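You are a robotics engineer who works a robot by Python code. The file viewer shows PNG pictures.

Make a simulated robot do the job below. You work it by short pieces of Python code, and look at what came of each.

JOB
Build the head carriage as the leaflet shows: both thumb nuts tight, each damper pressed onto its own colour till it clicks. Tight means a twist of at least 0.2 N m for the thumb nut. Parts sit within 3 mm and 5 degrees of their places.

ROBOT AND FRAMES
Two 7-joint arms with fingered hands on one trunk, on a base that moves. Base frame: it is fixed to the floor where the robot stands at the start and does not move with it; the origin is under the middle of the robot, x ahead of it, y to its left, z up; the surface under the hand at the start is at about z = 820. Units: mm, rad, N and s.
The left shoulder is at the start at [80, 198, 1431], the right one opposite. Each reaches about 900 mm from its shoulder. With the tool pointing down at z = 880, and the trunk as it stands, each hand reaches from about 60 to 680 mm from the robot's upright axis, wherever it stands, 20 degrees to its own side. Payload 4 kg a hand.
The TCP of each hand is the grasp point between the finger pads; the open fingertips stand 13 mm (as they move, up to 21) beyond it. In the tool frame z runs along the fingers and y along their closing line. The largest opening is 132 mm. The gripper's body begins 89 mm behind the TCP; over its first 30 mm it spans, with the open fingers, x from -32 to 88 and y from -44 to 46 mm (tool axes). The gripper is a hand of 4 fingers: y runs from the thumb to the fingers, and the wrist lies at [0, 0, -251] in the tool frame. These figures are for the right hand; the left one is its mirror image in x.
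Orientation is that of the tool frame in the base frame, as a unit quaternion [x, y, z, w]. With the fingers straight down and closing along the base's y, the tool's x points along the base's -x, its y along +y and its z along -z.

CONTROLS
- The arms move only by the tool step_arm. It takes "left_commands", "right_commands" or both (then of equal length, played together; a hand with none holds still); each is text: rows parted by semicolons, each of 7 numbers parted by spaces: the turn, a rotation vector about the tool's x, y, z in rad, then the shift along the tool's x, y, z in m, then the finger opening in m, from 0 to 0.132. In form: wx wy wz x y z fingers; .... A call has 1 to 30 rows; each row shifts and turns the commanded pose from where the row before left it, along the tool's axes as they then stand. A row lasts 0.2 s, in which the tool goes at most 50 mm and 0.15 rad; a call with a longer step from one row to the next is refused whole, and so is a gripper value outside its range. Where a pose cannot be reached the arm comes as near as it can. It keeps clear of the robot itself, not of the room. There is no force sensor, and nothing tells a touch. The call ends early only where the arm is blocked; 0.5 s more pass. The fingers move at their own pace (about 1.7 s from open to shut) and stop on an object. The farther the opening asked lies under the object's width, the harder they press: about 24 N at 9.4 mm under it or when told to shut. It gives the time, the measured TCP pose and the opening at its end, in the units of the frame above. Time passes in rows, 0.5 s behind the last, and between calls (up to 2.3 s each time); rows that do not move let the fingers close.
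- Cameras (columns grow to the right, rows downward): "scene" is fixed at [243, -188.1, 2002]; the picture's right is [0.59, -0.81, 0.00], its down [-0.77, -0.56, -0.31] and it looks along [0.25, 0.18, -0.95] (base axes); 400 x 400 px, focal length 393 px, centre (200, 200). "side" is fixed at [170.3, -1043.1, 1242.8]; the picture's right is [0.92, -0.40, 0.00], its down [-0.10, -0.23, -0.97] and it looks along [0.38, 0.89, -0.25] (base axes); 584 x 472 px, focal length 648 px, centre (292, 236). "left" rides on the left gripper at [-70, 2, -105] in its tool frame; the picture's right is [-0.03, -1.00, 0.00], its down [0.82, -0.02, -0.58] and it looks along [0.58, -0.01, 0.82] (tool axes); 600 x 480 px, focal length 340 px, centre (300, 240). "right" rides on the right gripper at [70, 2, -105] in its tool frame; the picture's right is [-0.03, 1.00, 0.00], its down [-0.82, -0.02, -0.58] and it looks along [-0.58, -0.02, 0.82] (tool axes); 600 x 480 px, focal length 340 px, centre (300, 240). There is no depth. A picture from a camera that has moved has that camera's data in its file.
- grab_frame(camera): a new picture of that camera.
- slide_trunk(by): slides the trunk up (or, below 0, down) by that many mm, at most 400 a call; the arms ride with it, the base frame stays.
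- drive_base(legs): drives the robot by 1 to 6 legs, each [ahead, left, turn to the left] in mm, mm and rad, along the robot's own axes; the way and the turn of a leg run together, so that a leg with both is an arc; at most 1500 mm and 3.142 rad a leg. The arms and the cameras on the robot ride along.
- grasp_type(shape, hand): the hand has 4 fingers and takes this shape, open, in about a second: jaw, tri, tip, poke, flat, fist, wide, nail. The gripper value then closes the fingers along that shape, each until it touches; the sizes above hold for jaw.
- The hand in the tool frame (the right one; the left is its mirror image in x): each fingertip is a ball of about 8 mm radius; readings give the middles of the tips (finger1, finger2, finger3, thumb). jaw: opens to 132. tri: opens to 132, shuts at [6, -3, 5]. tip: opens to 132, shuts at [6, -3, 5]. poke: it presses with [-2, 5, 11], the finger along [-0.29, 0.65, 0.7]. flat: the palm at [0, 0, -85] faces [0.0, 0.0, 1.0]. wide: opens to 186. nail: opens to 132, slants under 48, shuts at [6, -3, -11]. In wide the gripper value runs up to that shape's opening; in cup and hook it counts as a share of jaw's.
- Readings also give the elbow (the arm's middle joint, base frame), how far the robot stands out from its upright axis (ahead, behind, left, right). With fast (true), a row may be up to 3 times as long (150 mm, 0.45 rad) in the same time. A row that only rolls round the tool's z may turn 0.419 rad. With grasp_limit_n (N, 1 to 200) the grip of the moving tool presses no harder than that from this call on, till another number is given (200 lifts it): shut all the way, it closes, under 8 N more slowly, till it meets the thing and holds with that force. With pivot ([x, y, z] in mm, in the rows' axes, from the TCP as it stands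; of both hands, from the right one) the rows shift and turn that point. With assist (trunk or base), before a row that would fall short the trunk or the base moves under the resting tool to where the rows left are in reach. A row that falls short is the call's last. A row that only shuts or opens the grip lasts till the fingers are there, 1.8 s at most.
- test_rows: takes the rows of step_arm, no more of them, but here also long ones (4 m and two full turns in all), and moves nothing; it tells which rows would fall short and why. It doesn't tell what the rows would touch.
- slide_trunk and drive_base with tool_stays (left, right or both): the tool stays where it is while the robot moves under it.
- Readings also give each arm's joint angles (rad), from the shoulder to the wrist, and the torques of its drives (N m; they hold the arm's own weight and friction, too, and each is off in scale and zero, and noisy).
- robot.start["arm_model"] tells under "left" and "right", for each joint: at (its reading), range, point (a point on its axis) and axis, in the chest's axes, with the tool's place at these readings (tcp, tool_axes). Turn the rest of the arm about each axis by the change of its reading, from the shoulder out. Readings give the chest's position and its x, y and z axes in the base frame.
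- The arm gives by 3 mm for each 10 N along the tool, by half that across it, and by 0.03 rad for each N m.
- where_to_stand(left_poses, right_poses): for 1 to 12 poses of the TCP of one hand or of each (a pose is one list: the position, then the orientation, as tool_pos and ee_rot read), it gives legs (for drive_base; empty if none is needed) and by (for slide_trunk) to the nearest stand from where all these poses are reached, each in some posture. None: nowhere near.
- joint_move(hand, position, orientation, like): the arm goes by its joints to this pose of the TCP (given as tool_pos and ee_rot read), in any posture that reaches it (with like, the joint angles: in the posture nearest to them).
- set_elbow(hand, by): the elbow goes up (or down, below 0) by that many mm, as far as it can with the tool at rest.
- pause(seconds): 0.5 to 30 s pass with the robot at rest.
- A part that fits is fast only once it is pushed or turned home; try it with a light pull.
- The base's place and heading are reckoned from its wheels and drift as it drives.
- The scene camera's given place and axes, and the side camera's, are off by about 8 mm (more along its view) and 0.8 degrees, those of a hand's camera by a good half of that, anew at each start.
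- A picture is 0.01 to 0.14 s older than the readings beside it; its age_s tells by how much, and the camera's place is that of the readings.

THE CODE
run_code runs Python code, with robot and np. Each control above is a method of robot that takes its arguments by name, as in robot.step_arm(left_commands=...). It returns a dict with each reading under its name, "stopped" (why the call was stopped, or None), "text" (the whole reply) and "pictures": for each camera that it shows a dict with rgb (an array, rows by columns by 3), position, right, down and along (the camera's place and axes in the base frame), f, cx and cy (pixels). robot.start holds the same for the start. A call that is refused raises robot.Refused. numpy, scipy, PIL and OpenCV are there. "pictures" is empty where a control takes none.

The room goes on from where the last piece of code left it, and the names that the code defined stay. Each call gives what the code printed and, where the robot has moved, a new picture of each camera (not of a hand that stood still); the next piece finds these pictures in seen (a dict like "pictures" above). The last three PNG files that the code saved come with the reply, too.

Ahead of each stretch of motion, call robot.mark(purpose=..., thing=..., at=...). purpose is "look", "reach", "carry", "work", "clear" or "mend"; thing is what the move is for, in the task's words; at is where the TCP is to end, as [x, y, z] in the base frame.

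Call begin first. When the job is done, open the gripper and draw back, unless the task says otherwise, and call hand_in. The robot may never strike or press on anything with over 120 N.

Request:
begin()

```text
The code runs in /workdir/runs/start0.
clock: 0.0
left_tool_pos: [374.3, 100.2, 987.2]
left_ee_rot: [-0.001, 1.0, 0.0, 0.0]
left_gripper_width: 132.0
left_shape: jaw
left_fingertips: [[-18.6, 74.5, 5.0], [18.1, 74.3, 4.7], [17.8, -74.2, 5.5], [-17.9, -74.2, 5.2]]
left_joint angles: [-0.312, -0.621, 1.091, 1.477, 2.133, 2.532, -2.267]
left_joint torques: [0.03, 5.67, 10.19, 6.98, 0.05, 0.0, 0.08]
left_elbow: [87.8, 194.8, 1160.9]
right_tool_pos: [480.1, -670.2, 1083.9]
right_ee_rot: [0.001, 1.0, 0.001, -0.001]
right_gripper_width: 131.8
right_shape: jaw
right_fingertips: [[18.3, 74.3, 5.4], [-17.9, 73.9, 5.4], [-17.1, -73.6, 5.6], [17.9, -74.0, 5.6]]
right_joint angles: [0.867, 1.161, -0.213, 0.88, 2.299, 2.304, -0.141]
right_joint torques: [-0.56, 23.8, 18.77, 7.4, 0.07, 0.18, -0.14]
right_elbow: [280.1, -433.9, 1294.6]
trunk travel left (down, up): [-840.0, 0.0]
robot x, y, heading: [0.1, 1.1, 0.001]
stands out: [536.0, 275.0, 294.0, 752.0]
chest position: [2.2, -1.8, 1430.8]
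chest axes: [[1.0, 0.0, -0.0019], [0.0, 1.0, 0.0017], [0.0019, -0.0017, 1.0]]
at 0 s; pictures: scene, right, left, side
```

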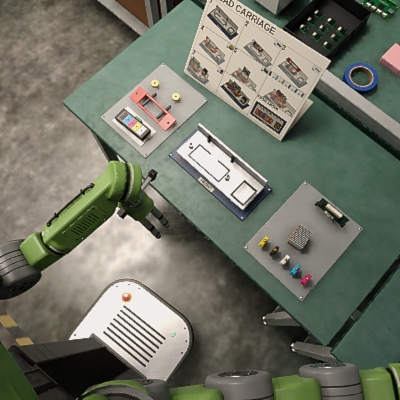

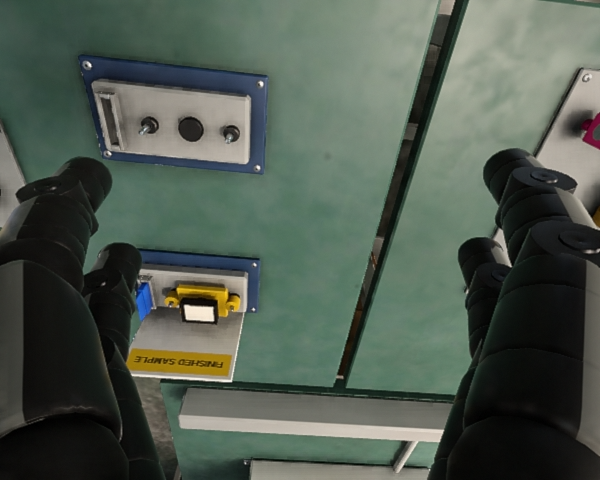

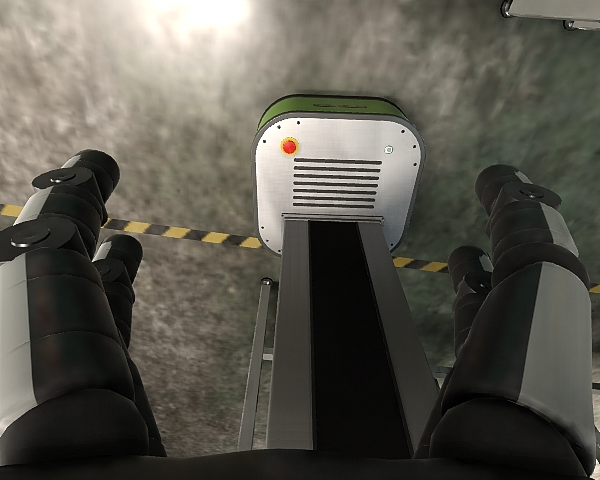

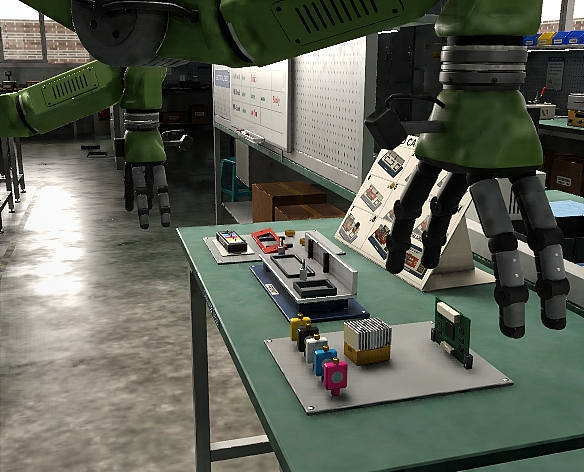

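```python
from PIL import Image
import cv2, json
print(robot.start.keys())
P = robot.start['pictures']
for k,v in P.items():
    print(k, {a:(b if a!='rgb' else b.shape) for a,b in v.items()})
def crop(p, box, s, name):
    im = Image.fromarray(np.asarray(p['rgb'] if isinstance(p,dict) else p).astype(np.uint8)).crop(box)
    im = im.resize((int(im.width*s), int(im.height*s)), Image.LANCZOS)
    im.save(name)
crop(P['scene'], (170,0,340,150), 7, 'a.png')
crop(P['scene'], (90,50,380,310), 4, 'b.png')
crop(P['side'], (190,130,530,420), 4, 'c.png')
print(robot.start['text'])
print(robot.start['arm_model'])
```

```text
dict_keys(['stopped', 'text', 'clock', 'left_tool_pos', 'left_ee_rot', 'left_gripper_width', 'left_shape', 'left_fingertips', 'left_joint angles', 'left_joint torques', 'left_elbow', 'right_tool_pos', 'right_ee_rot', 'right_gripper_width', 'right_shape', 'right_fingertips', 'right_joint angles', 'right_joint torques', 'right_elbow', 'trunk travel left (down, up)', 'robot x, y, heading', 'stands out', 'chest position', 'chest axes', 'pictures', 'arm_model'])
scene {'position': array([ 243. , -188.1, 2002. ]), 'right': array([ 0.5932, -0.8051,  0.    ]), 'down': array([-0.7667, -0.5648, -0.3053]), 'along': array([ 0.2458,  0.1811, -0.9523]), 'f': 393.2, 'cx': 200.0, 'cy': 200.0, 'age_s': 0.047, 'rgb': (400, 400, 3)}
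right {'position': array([ 411.1, -666.9, 1188.8]), 'right': array([0.0251, 0.9997, 0.    ]), 'down': array([ 0.8171, -0.0205,  0.5761]), 'along': array([ 0.5759, -0.0144, -0.8174]), 'f': 339.9, 'cx': 300.0, 'cy': 240.0, 'age_s': 0.053, 'rgb': (480, 600, 3)}
left {'position': array([ 443.9,  102.7, 1092.7]), 'right': array([ 2.710e-02, -9.997e-01, -2.000e-04]), 'down': array([-0.816 , -0.0223,  0.5775]), 'along': array([-0.5773, -0.0155, -0.8164]), 'f': 339.9, 'cx': 300.0, 'cy': 240.0, 'age_s': 0.027, 'rgb': (480, 600, 3)}
side {'position': array([  170.3, -1043.1,  1242.8]), 'right': array([ 0.9185, -0.3955,  0.    ]), 'down': array([-0.0991, -0.2302, -0.9681]), 'along': array([ 0.3829,  0.8891, -0.2507]), 'f': 648.4, 'cx': 292.0, 'cy': 236.0, 'age_s': 0.037, 'rgb': (472, 584, 3)}
clock: 0.0
left_tool_pos: [374.3, 100.2, 987.2]
left_ee_rot: [-0.001, 1.0, 0.0, 0.0]
left_gripper_width: 132.0
left_shape: jaw
left_fingertips: [[-18.6, 74.5, 5.0], [18.1, 74.3, 4.7], [17.8, -74.2, 5.5], [-17.9, -74.2, 5.2]]
left_joint angles: [-0.312, -0.621, 1.091, 1.477, 2.133, 2.532, -2.267]
left_joint torques: [0.03, 5.67, 10.19, 6.98, 0.05, 0.0, 0.08]
left_elbow: [87.8, 194.8, 1160.9]
right_tool_pos: [480.1, -670.2, 1083.9]
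right_ee_rot: [0.001, 1.0, 0.001, -0.001]
right_gripper_width: 131.8
right_shape: jaw
right_fingertips: [[18.3, 74.3, 5.4], [-17.9, 73.9, 5.4], [-17.1, -73.6, 5.6], [17.9, -74.0, 5.6]]
right_joint angles: [0.867, 1.161, -0.213, 0.88, 2.299, 2.304, -0.141]
right_joint torques: [-0.56, 23.8, 18.77, 7.4, 0.07, 0.18, -0.14]
right_elbow: [280.1, -433.9, 1294.6]
trunk travel left (down, up): [-840.0, 0.0]
robot x, y, heading: [0.1, 1.1, 0.001]
stands out: [536.0, 275.0, 294.0, 752.0]
chest position: [2.2, -1.8, 1430.8]
chest axes: [[1.0, 0.0, -0.0019], [0.0, 1.0, 0.0017], [0.0019, -0.0017, 1.0]]
{'left': {'at': [-0.31189, -0.62099, 1.09118, 1.47568, 2.13297, 2.5323, -2.26788], 'range': [[-1.8675, 1.8675], [-1.15192, 2.16421], [-0.45379, 1.65806], [0.03491, 2.56563], [-2.86234, 2.86234], [-2.86234, 2.86234], [-3.00197, 3.00197]], 'point': [[77.0, 200.2, 100.0], [77.2, 200.0, -0.1], [-15.5, 229.7, -136.9], [87.7, 196.3, -270.0], [186.8, 164.4, -267.5], [370.4, 105.3, -191.0], [370.6, 105.1, -261.0]], 'axis': [[-0.0019, 0.0017, 1.0], [-0.3068, -0.9518, 0.0011], [-0.3068, -0.9518, 0.0011], [-0.3068, -0.9518, 0.0011], [-0.8849, 0.2849, -0.3686], [-0.5578, 0.6653, 0.4962], [-0.0033, 0.0031, 1.0]], 'slides': [False, False, False, False, False, False, False], 'tcp': [371.2, 104.5, -442.4], 'tool_axes': [[-1.0, -0.0004, -0.0033], [-0.0004, 1.0, -0.0031], [0.0033, -0.0031, -1.0]]}, 'right': {'at': [0.86795, 1.15995, -0.21276, 0.87947, 2.29808, 2.30453, -0.14102], 'range': [[-1.8675, 1.8675], [-1.15192, 2.16421], [-0.45379, 1.65806], [0.03491, 2.56563], [-2.86234, 2.86234], [-2.86234, 2.86234], [-3.00197, 3.00197]], 'point': [[77.0, -194.9, 100.7], [77.2, -195.1, 0.6], [176.9, -312.6, -66.1], [278.8, -432.8, -134.5], [345.7, -511.9, -144.4], [475.4, -664.9, -91.3], [475.6, -665.1, -161.3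]], 'axis': [[0.0019, -0.0017, -1.0], [-0.763, -0.6464, -0.0004], [-0.763, -0.6464, -0.0004], [-0.763, -0.6464, -0.0004], [0.6249, -0.7377, 0.2556], [0.8588, -0.1229, -0.4973], [0.003, -0.0024, -1.0]], 'slides': [False, False, False, False, False, False, False], 'tcp': [476.1, -665.5, -342.7], 'tool_axes': [[-1.0, 0.0, -0.0029], [0.0, 1.0, -0.0024], [0.003, -0.0024, -1.0]]}}
at 0 s; pictures: a.png, b.png, c.png
```

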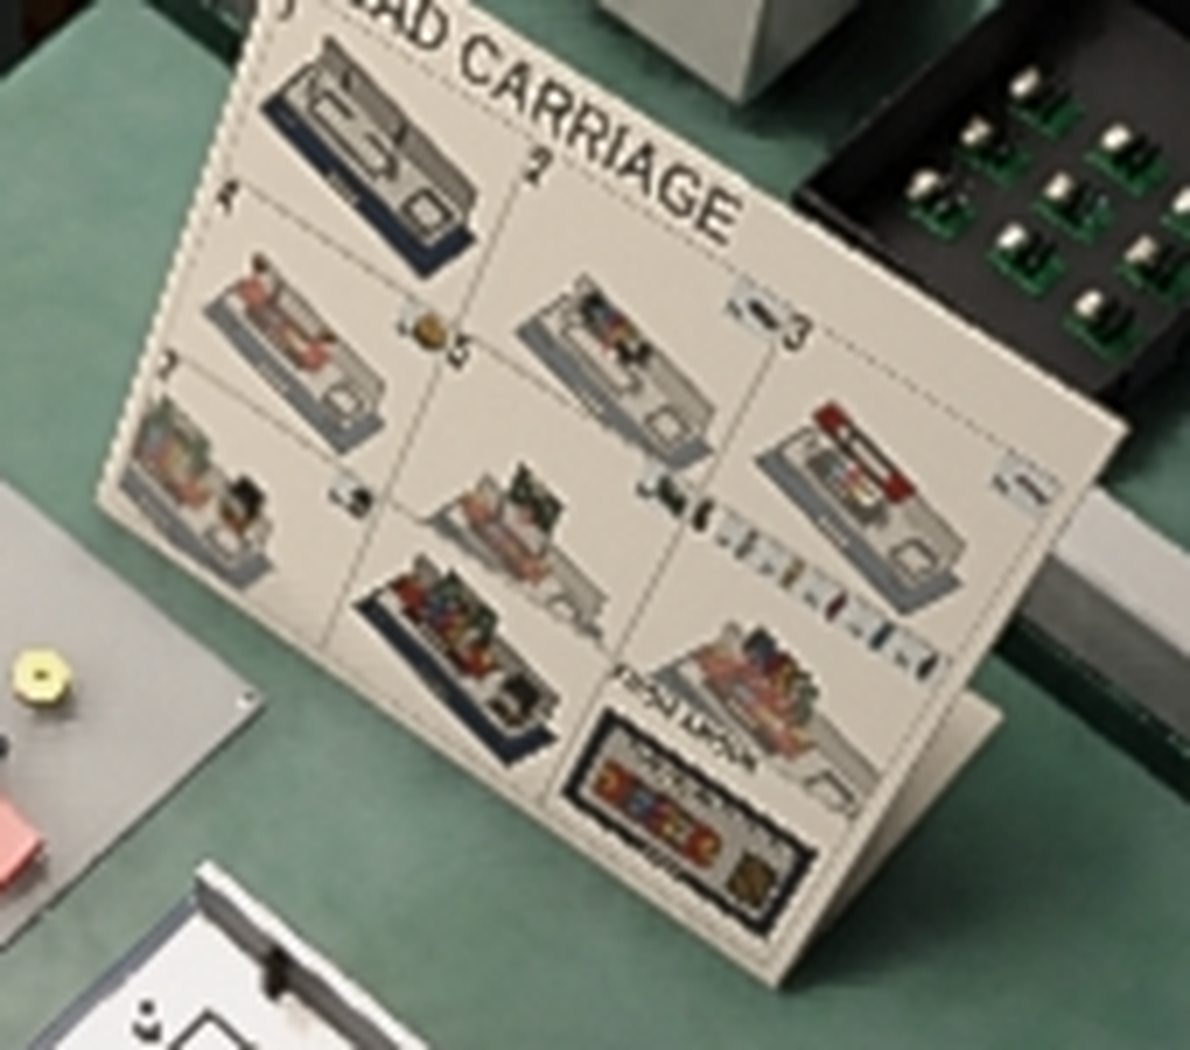

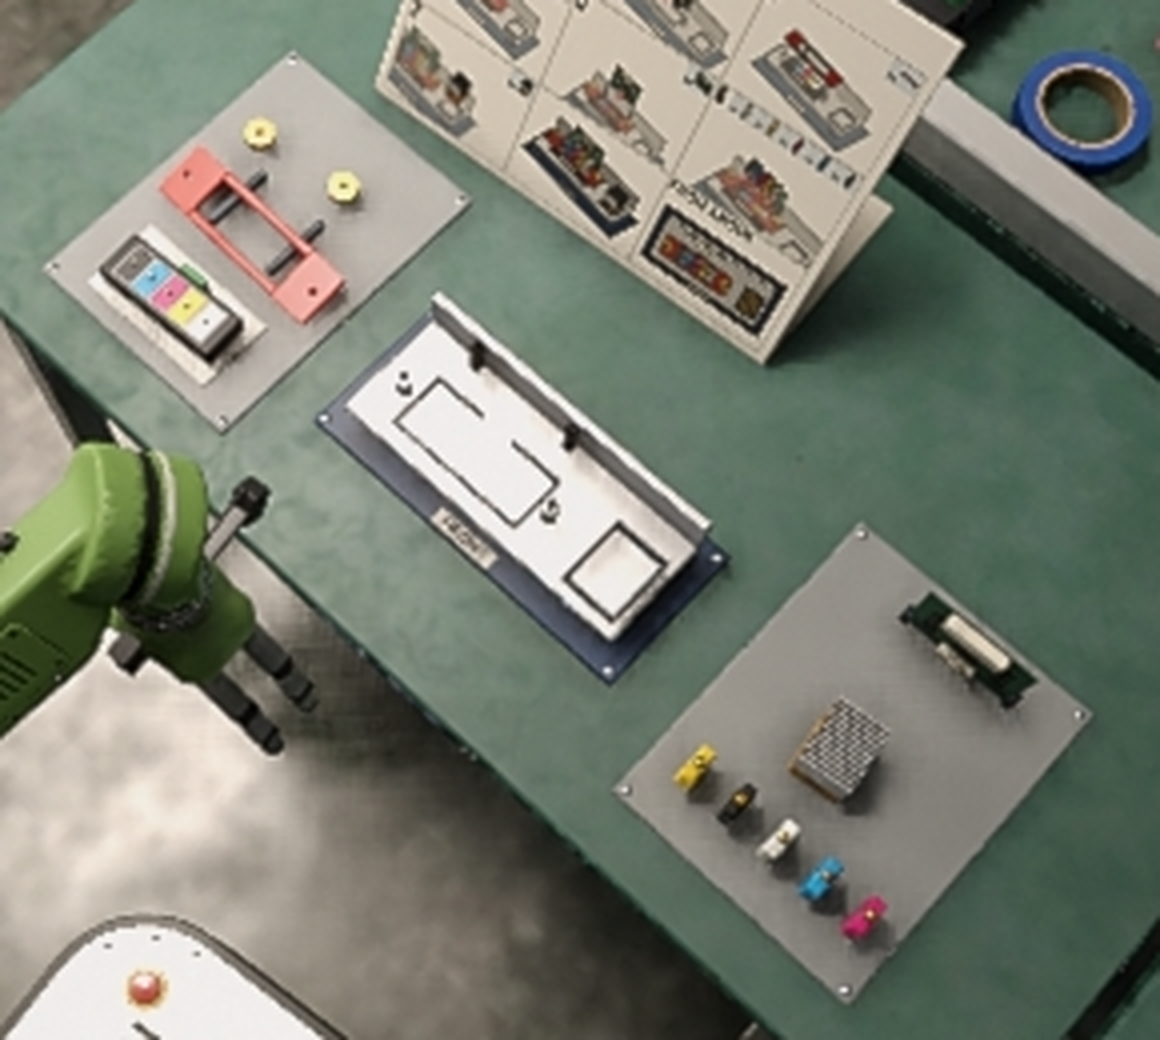

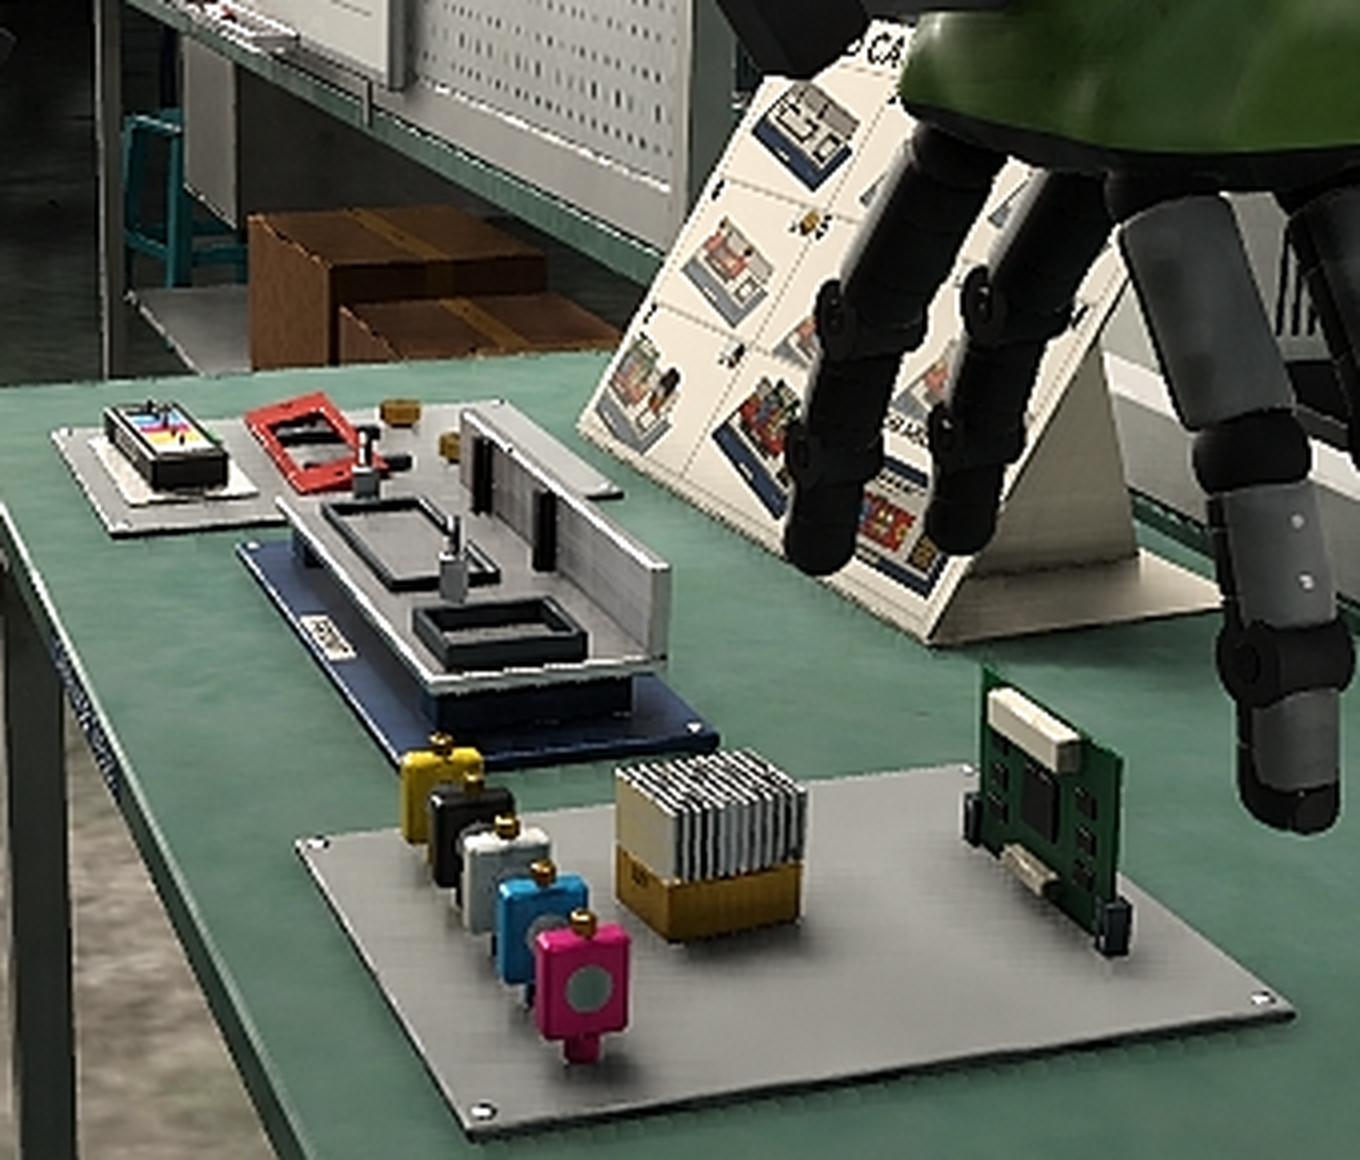

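```python
from scipy.spatial.transform import Rotation as Rot
def ray(p,u,v):
    d = np.array(p['along'])+ (u-p['cx'])/p['f']*np.array(p['right']) + (v-p['cy'])/p['f']*np.array(p['down'])
    return np.array(p['position'],float), d/np.linalg.norm(d)
def onz(p,u,v,z):
    o,d = ray(p,u,v); return o+d*(z-o[2])/d[2]
def proj(p,X):
    X=np.asarray(X,float)-np.array(p['position'])
    w = X@np.array(p['along'])
    return np.stack([p['cx']+p['f']*(X@np.array(p['right']))/w, p['cy']+p['f']*(X@np.array(p['down']))/w],-1)
def tri(obs):
    A=np.zeros((3,3));b=np.zeros(3)
    for p,u,v in obs:
        o,d=ray(p,u,v);M=np.eye(3)-np.outer(d,d);A+=M;b+=M@o
    X=np.linalg.solve(A,b)
    return X,[np.round(proj(p,X)-[u,v],1) for p,u,v in obs]
def grab(cam,n=1):
    acc=None
    for i in range(n):
        r=robot.grab_frame(camera=cam); p=r['pictures'][cam]
        a=p['rgb'].astype(float); acc=a if acc is None else acc+a
    p=dict(p); p['rgb']=np.clip(acc/n+0.5,0,255).astype(np.uint8); return p
S0=grab('scene',8); D0=grab('side',8)
np.set_printoptions(precision=1,suppress=True)
def b2(u,v): return (90+u/4,50+v/4)
def c2(u,v): return (190+u/4,130+v/4)
pairs={'trayR_fl':((626,790),(317,843)),'trayR_fr':((846,990),(482,1111)),'trayR_br':((1080,714),(1261,997)),'trayR_bl':((862,533),(966,769)),
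'fix_fl':((324,418),(251,546)),'fix_br':((716,558),(694,727)),'trayL_fr':((223,421),(121,526)),'trayL_fl':((55,266),(66,432)),
'mag':((870,915),(582,915)),'yel':((700,762),(441,738)),'nut1':((260,133),(400,403)),'studR':((552,503),(452,517)),'studL':((404,375),(366,430)),
'leafBR':((766,364),(930,643)),'leafBL':((377,88),(578,428)),'wallR':((706,524),(660,565))}
for k,(a,b) in pairs.items():
    print(k,*tri([(S0,*b2(*a)),(D0,*c2(*b))]))
crop(S0,(170,0,340,150),7,'a.png')
crop(S0,(95,55,275,225),7,'b.png')
crop(D0,(195,215,375,325),8,'c.png')
```

```text
trayR_fl [ 508.1 -167.4  831. ] [array([ 0.2, -0.2]), array([-0.4,  0.2])]
trayR_fr [ 481.4 -378.4  830.1] [array([ 0.1, -0.1]), array([-0.3,  0.1])]
trayR_br [ 761.3 -413.1  829.6] [array([-0.3,  0.1]), array([ 0.7, -0.2])]
trayR_bl [ 788.5 -201.4  829.9] [array([-0.2,  0.1]), array([ 0.4, -0.1])]
fix_fl [614.3 201.2 834.1] [array([ 0.2, -0.2]), array([-0.4,  0.2])]
fix_br [ 702.4 -120.3  832.6] [array([ 0.2, -0.1]), array([-0.3,  0.2])]
trayL_fr [563.1 265.8 833.6] [array([ 0.1, -0. ]), array([-0.1,  0.1])]
trayL_fl [589.6 466.5 835.6] [array([ 0.1, -0.1]), array([-0.1,  0.1])]
mag [ 525.9 -357.   879.1] [array([ 0.3, -0.2]), array([-0.7,  0.3])]
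yel [ 546.  -200.   880.4] [array([ 0.3, -0.2]), array([-0.6,  0.2])]
nut1 [786.3 401.6 849.4] [array([ 0.2, -0.1]), array([-0.2,  0.1])]
studR [639.3  -1.7 902.5] [array([ 0.4, -0.3]), array([-0.7,  0.3])]
studL [658.  149.7 905.3] [array([ 0.6, -0.5]), array([-1.1,  0.4])]
leafBR [867.8 -59.7 829.2] [array([-0.3,  0.2]), array([ 0.6, -0.1])]
leafBL [888.7 355.9 833.9] [array([-0.,  0.]), array([0.1, 0. ])]
wallR [ 692.9 -103.6  902.7] [array([ 0.2, -0.1]), array([-0.3,  0.2])]
at 0 s; pictures: a.png, b.png, c.png
```

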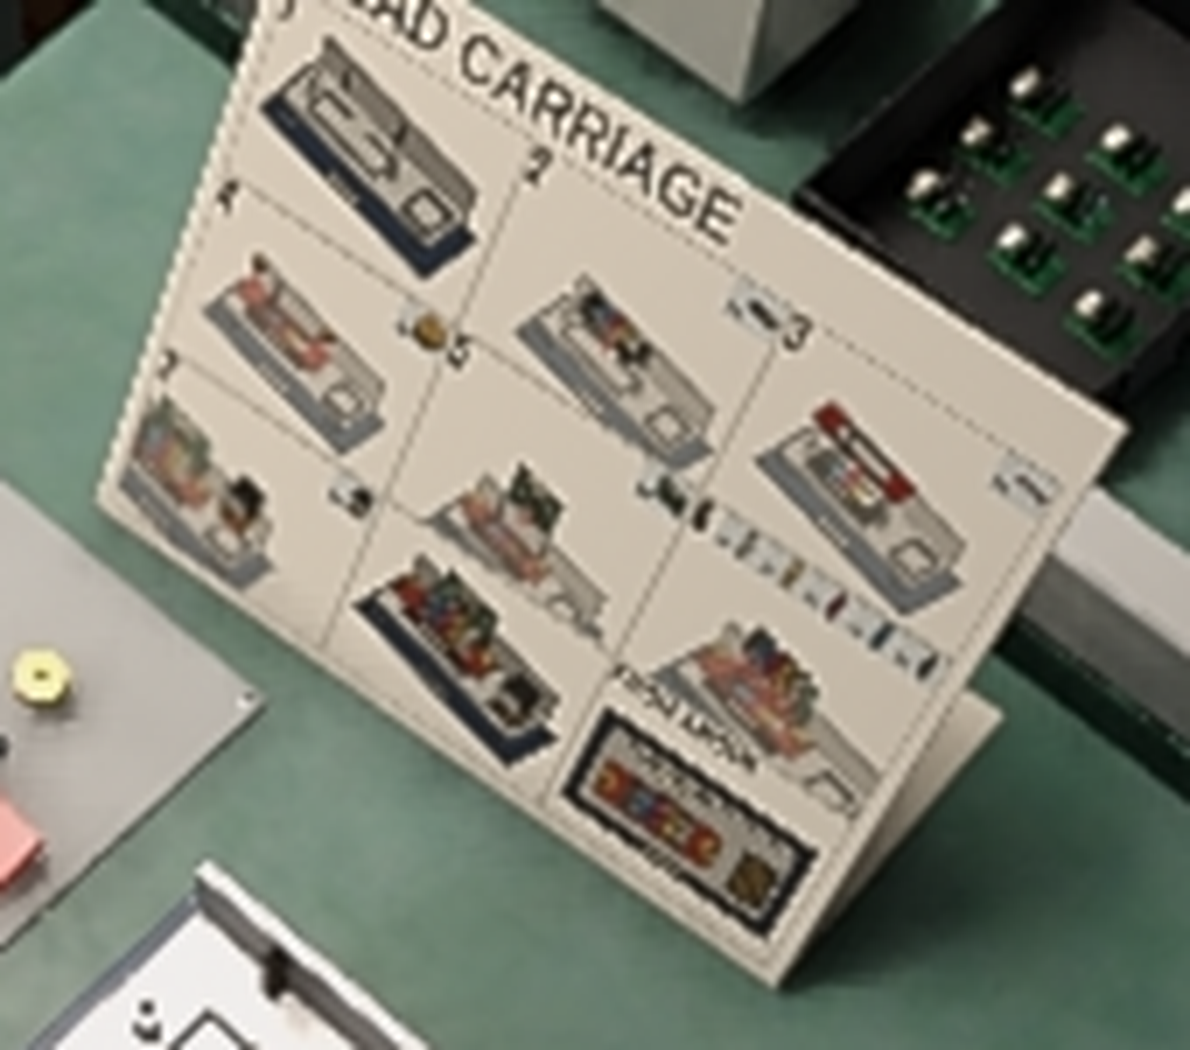

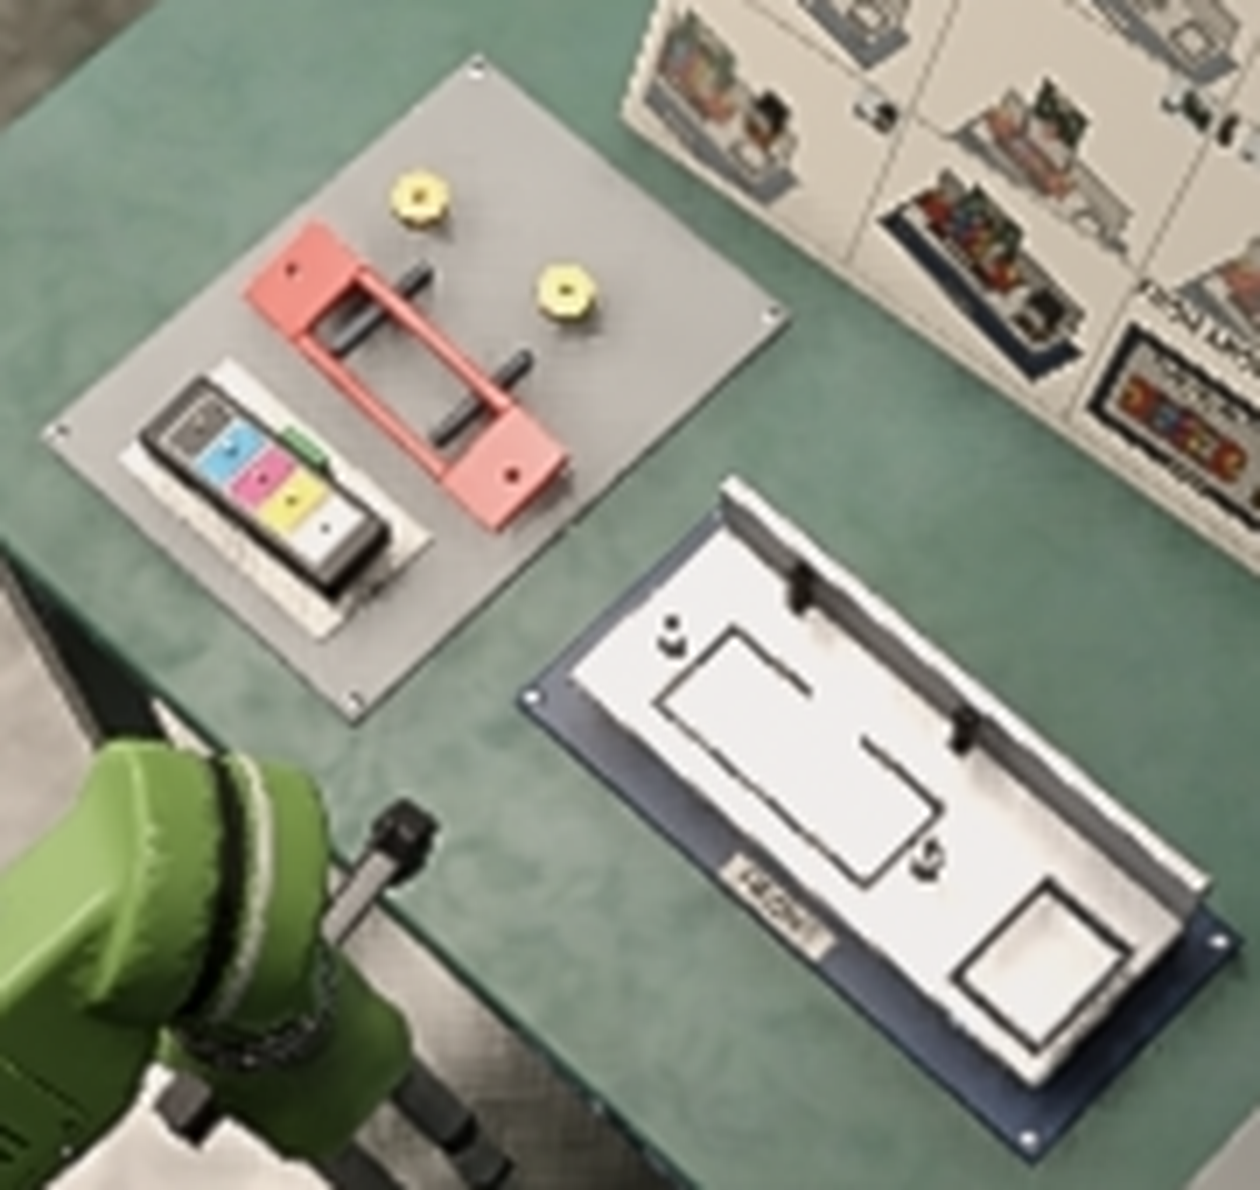

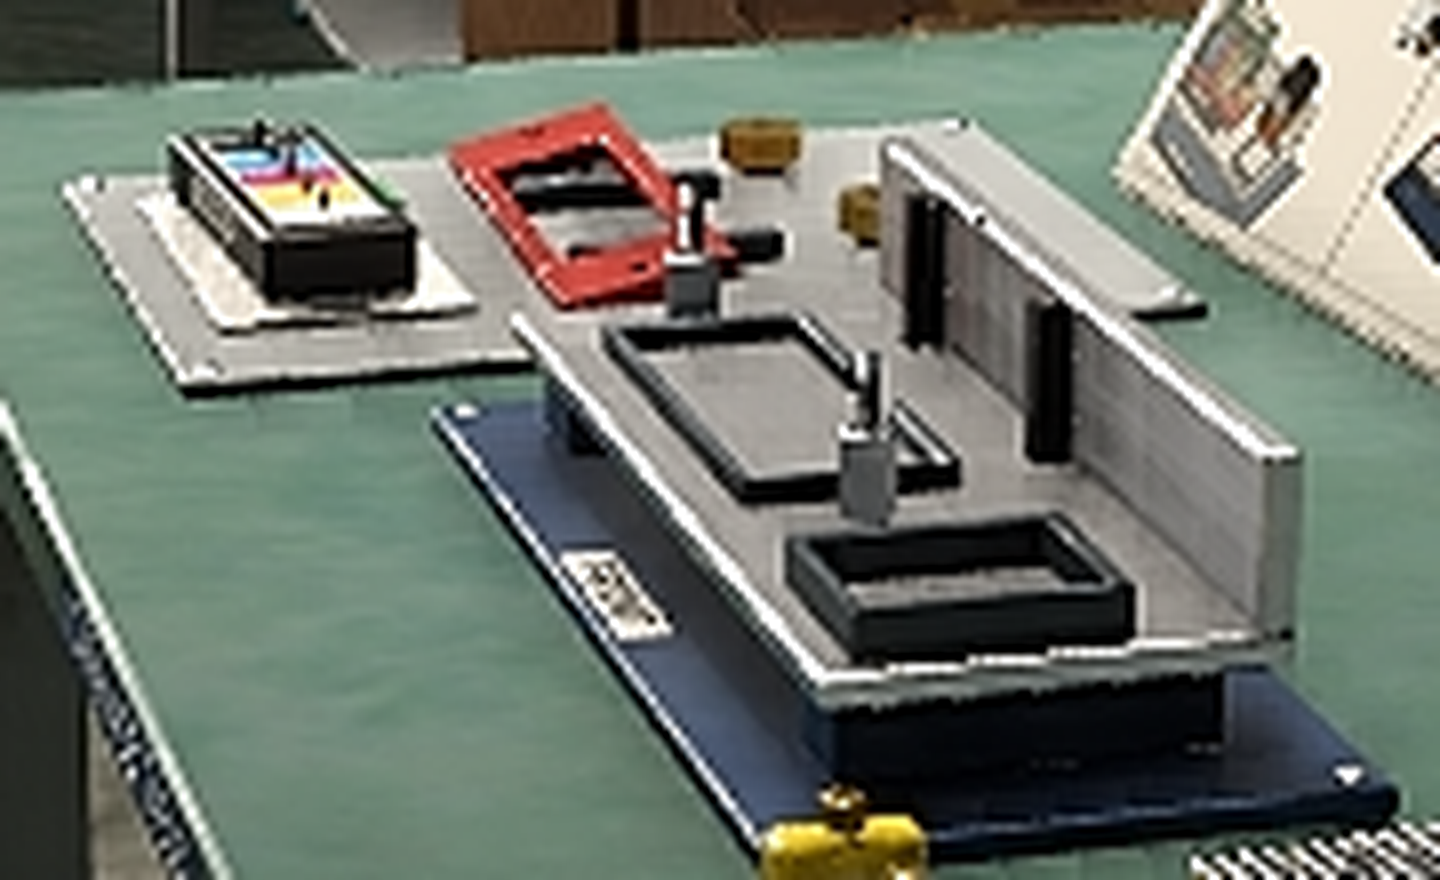

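```python
for n,(u,v) in {'cornerL':(64,102),'edge1':(150,185),'edge2':(250,280),'cornerR':(335,358),'backL':(186,0)}.items():
    print(n,onz(S0,u,v,826))
for z in (250,300,350):
    print('base',z,onz(S0,128,279,z),onz(S0,195,335,z),onz(S0,160,300,z))
print('leg',onz(S0,266,321,0),onz(S0,293,346,0))
L0=P['left']
for z in (250,300,350): print('baseL',z,onz(L0,340,118,z),onz(L0,260,150,z),onz(L0,420,150,z), onz(L0,335,215,z))
print('footL',onz(L0,505,10,0))
# leaflet
BL=np.array([888.7,355.9,834]);BR=np.array([867.8,-59.7,829])
o,d=ray(S0,170+1130/7,430/7)
ex=(BR-BL)/np.linalg.norm(BR-BL)
ts=np.linspace(800,1400,6001);X=o+ts[:,None]*d
i=np.argmin(abs((X-BR)@ex)); print('TR perp',X[i],np.linalg.norm(X[i]-BR))
dd=np.linalg.norm(X-BR,axis=1); 
for L in (297,330,360):
    i=np.where(dd<L)[0]
    if len(i): print(L,X[i[0]],(X[i[0]]-BR)@ex)
for k,(u,v) in {'head':(95+265/7,55+485/7),'clampL':(95+292/7,55+269/7),'clampR':(95+512/7,55+475/7),'nut2':(95+566/7,55+291/7)}.items():
    print(k,onz(S0,u,v,855))
qL=[1,0,0,0]; qR=[0,1,0,0]
r=robot.where_to_stand(left_poses=[[786,400,835]+qL,[625,375,840]+qL,[650,75,880]+qL,[640,0,1000]+qL,[786,400,950]+qL], right_poses=[[546,-200,860]+qR,[526,-357,860]+qR,[745,-320,870]+qR,[690,75,900]+qR,[655,120,1000]+qR])
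print(r['text'])
crop(P['right'],(60,30,300,400),3,'a.png')
Image.fromarray(S0['rgb']).resize((1200,1200),Image.LANCZOS).save('b.png')
```

```text
cornerL [554.  617.6 826. ]
edge1 [492.6 193.2 826. ]
edge2 [ 434.6 -230.1  826. ]
cornerR [ 397.7 -540.7  826. ]
backL [1149.9  545.3  826. ]
base 250 [213.9 183.6 250. ] [ 201.6 -192.4  250. ] [226.8  14.9 250. ]
base 300 [214.7 173.  300. ] [ 202.8 -192.3  300. ] [227.2   9.1 300. ]
base 350 [215.5 162.4 350. ] [ 204.  -192.1  350. ] [227.7   3.4 350. ]
leg [ 452.4 -432.7    0. ] [ 433.5 -599.6    0. ]
baseL 250 [212.4  -0.3 250. ] [127.1 196.6 250. ] [ 138.2 -212.5  250. ] [-60.9 -11.9 250. ]
baseL 300 [226.1   5.8 300. ] [145.9 191.1 300. ] [ 156.3 -193.8  300. ] [-30.9  -5.1 300. ]
baseL 350 [239.9  11.9 350. ] [164.7 185.5 350. ] [ 174.5 -175.1  350. ] [ -1.    1.7 350. ]
footL [ 435.9 -443.4    0. ]
TR perp [1003.8  -69.8 1102.3] 305.4130089510643
297 [1018.6  -67.5 1084.7] -2.8377549188814606
330 [ 969.9  -75.1 1142.4] 6.488749564806416
360 [ 936.6  -80.3 1181.7] 12.853873836941272
head [618.  360.5 855. ]
clampL [715.4 423.6 855. ]
clampR [690.5 270.9 855. ]
nut2 [783.7 310.6 855. ]
legs: [[450.0, 225.0, 0.0]]
by: 0.0
at 0 s; pictures: scene, side, a.png, b.png
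```

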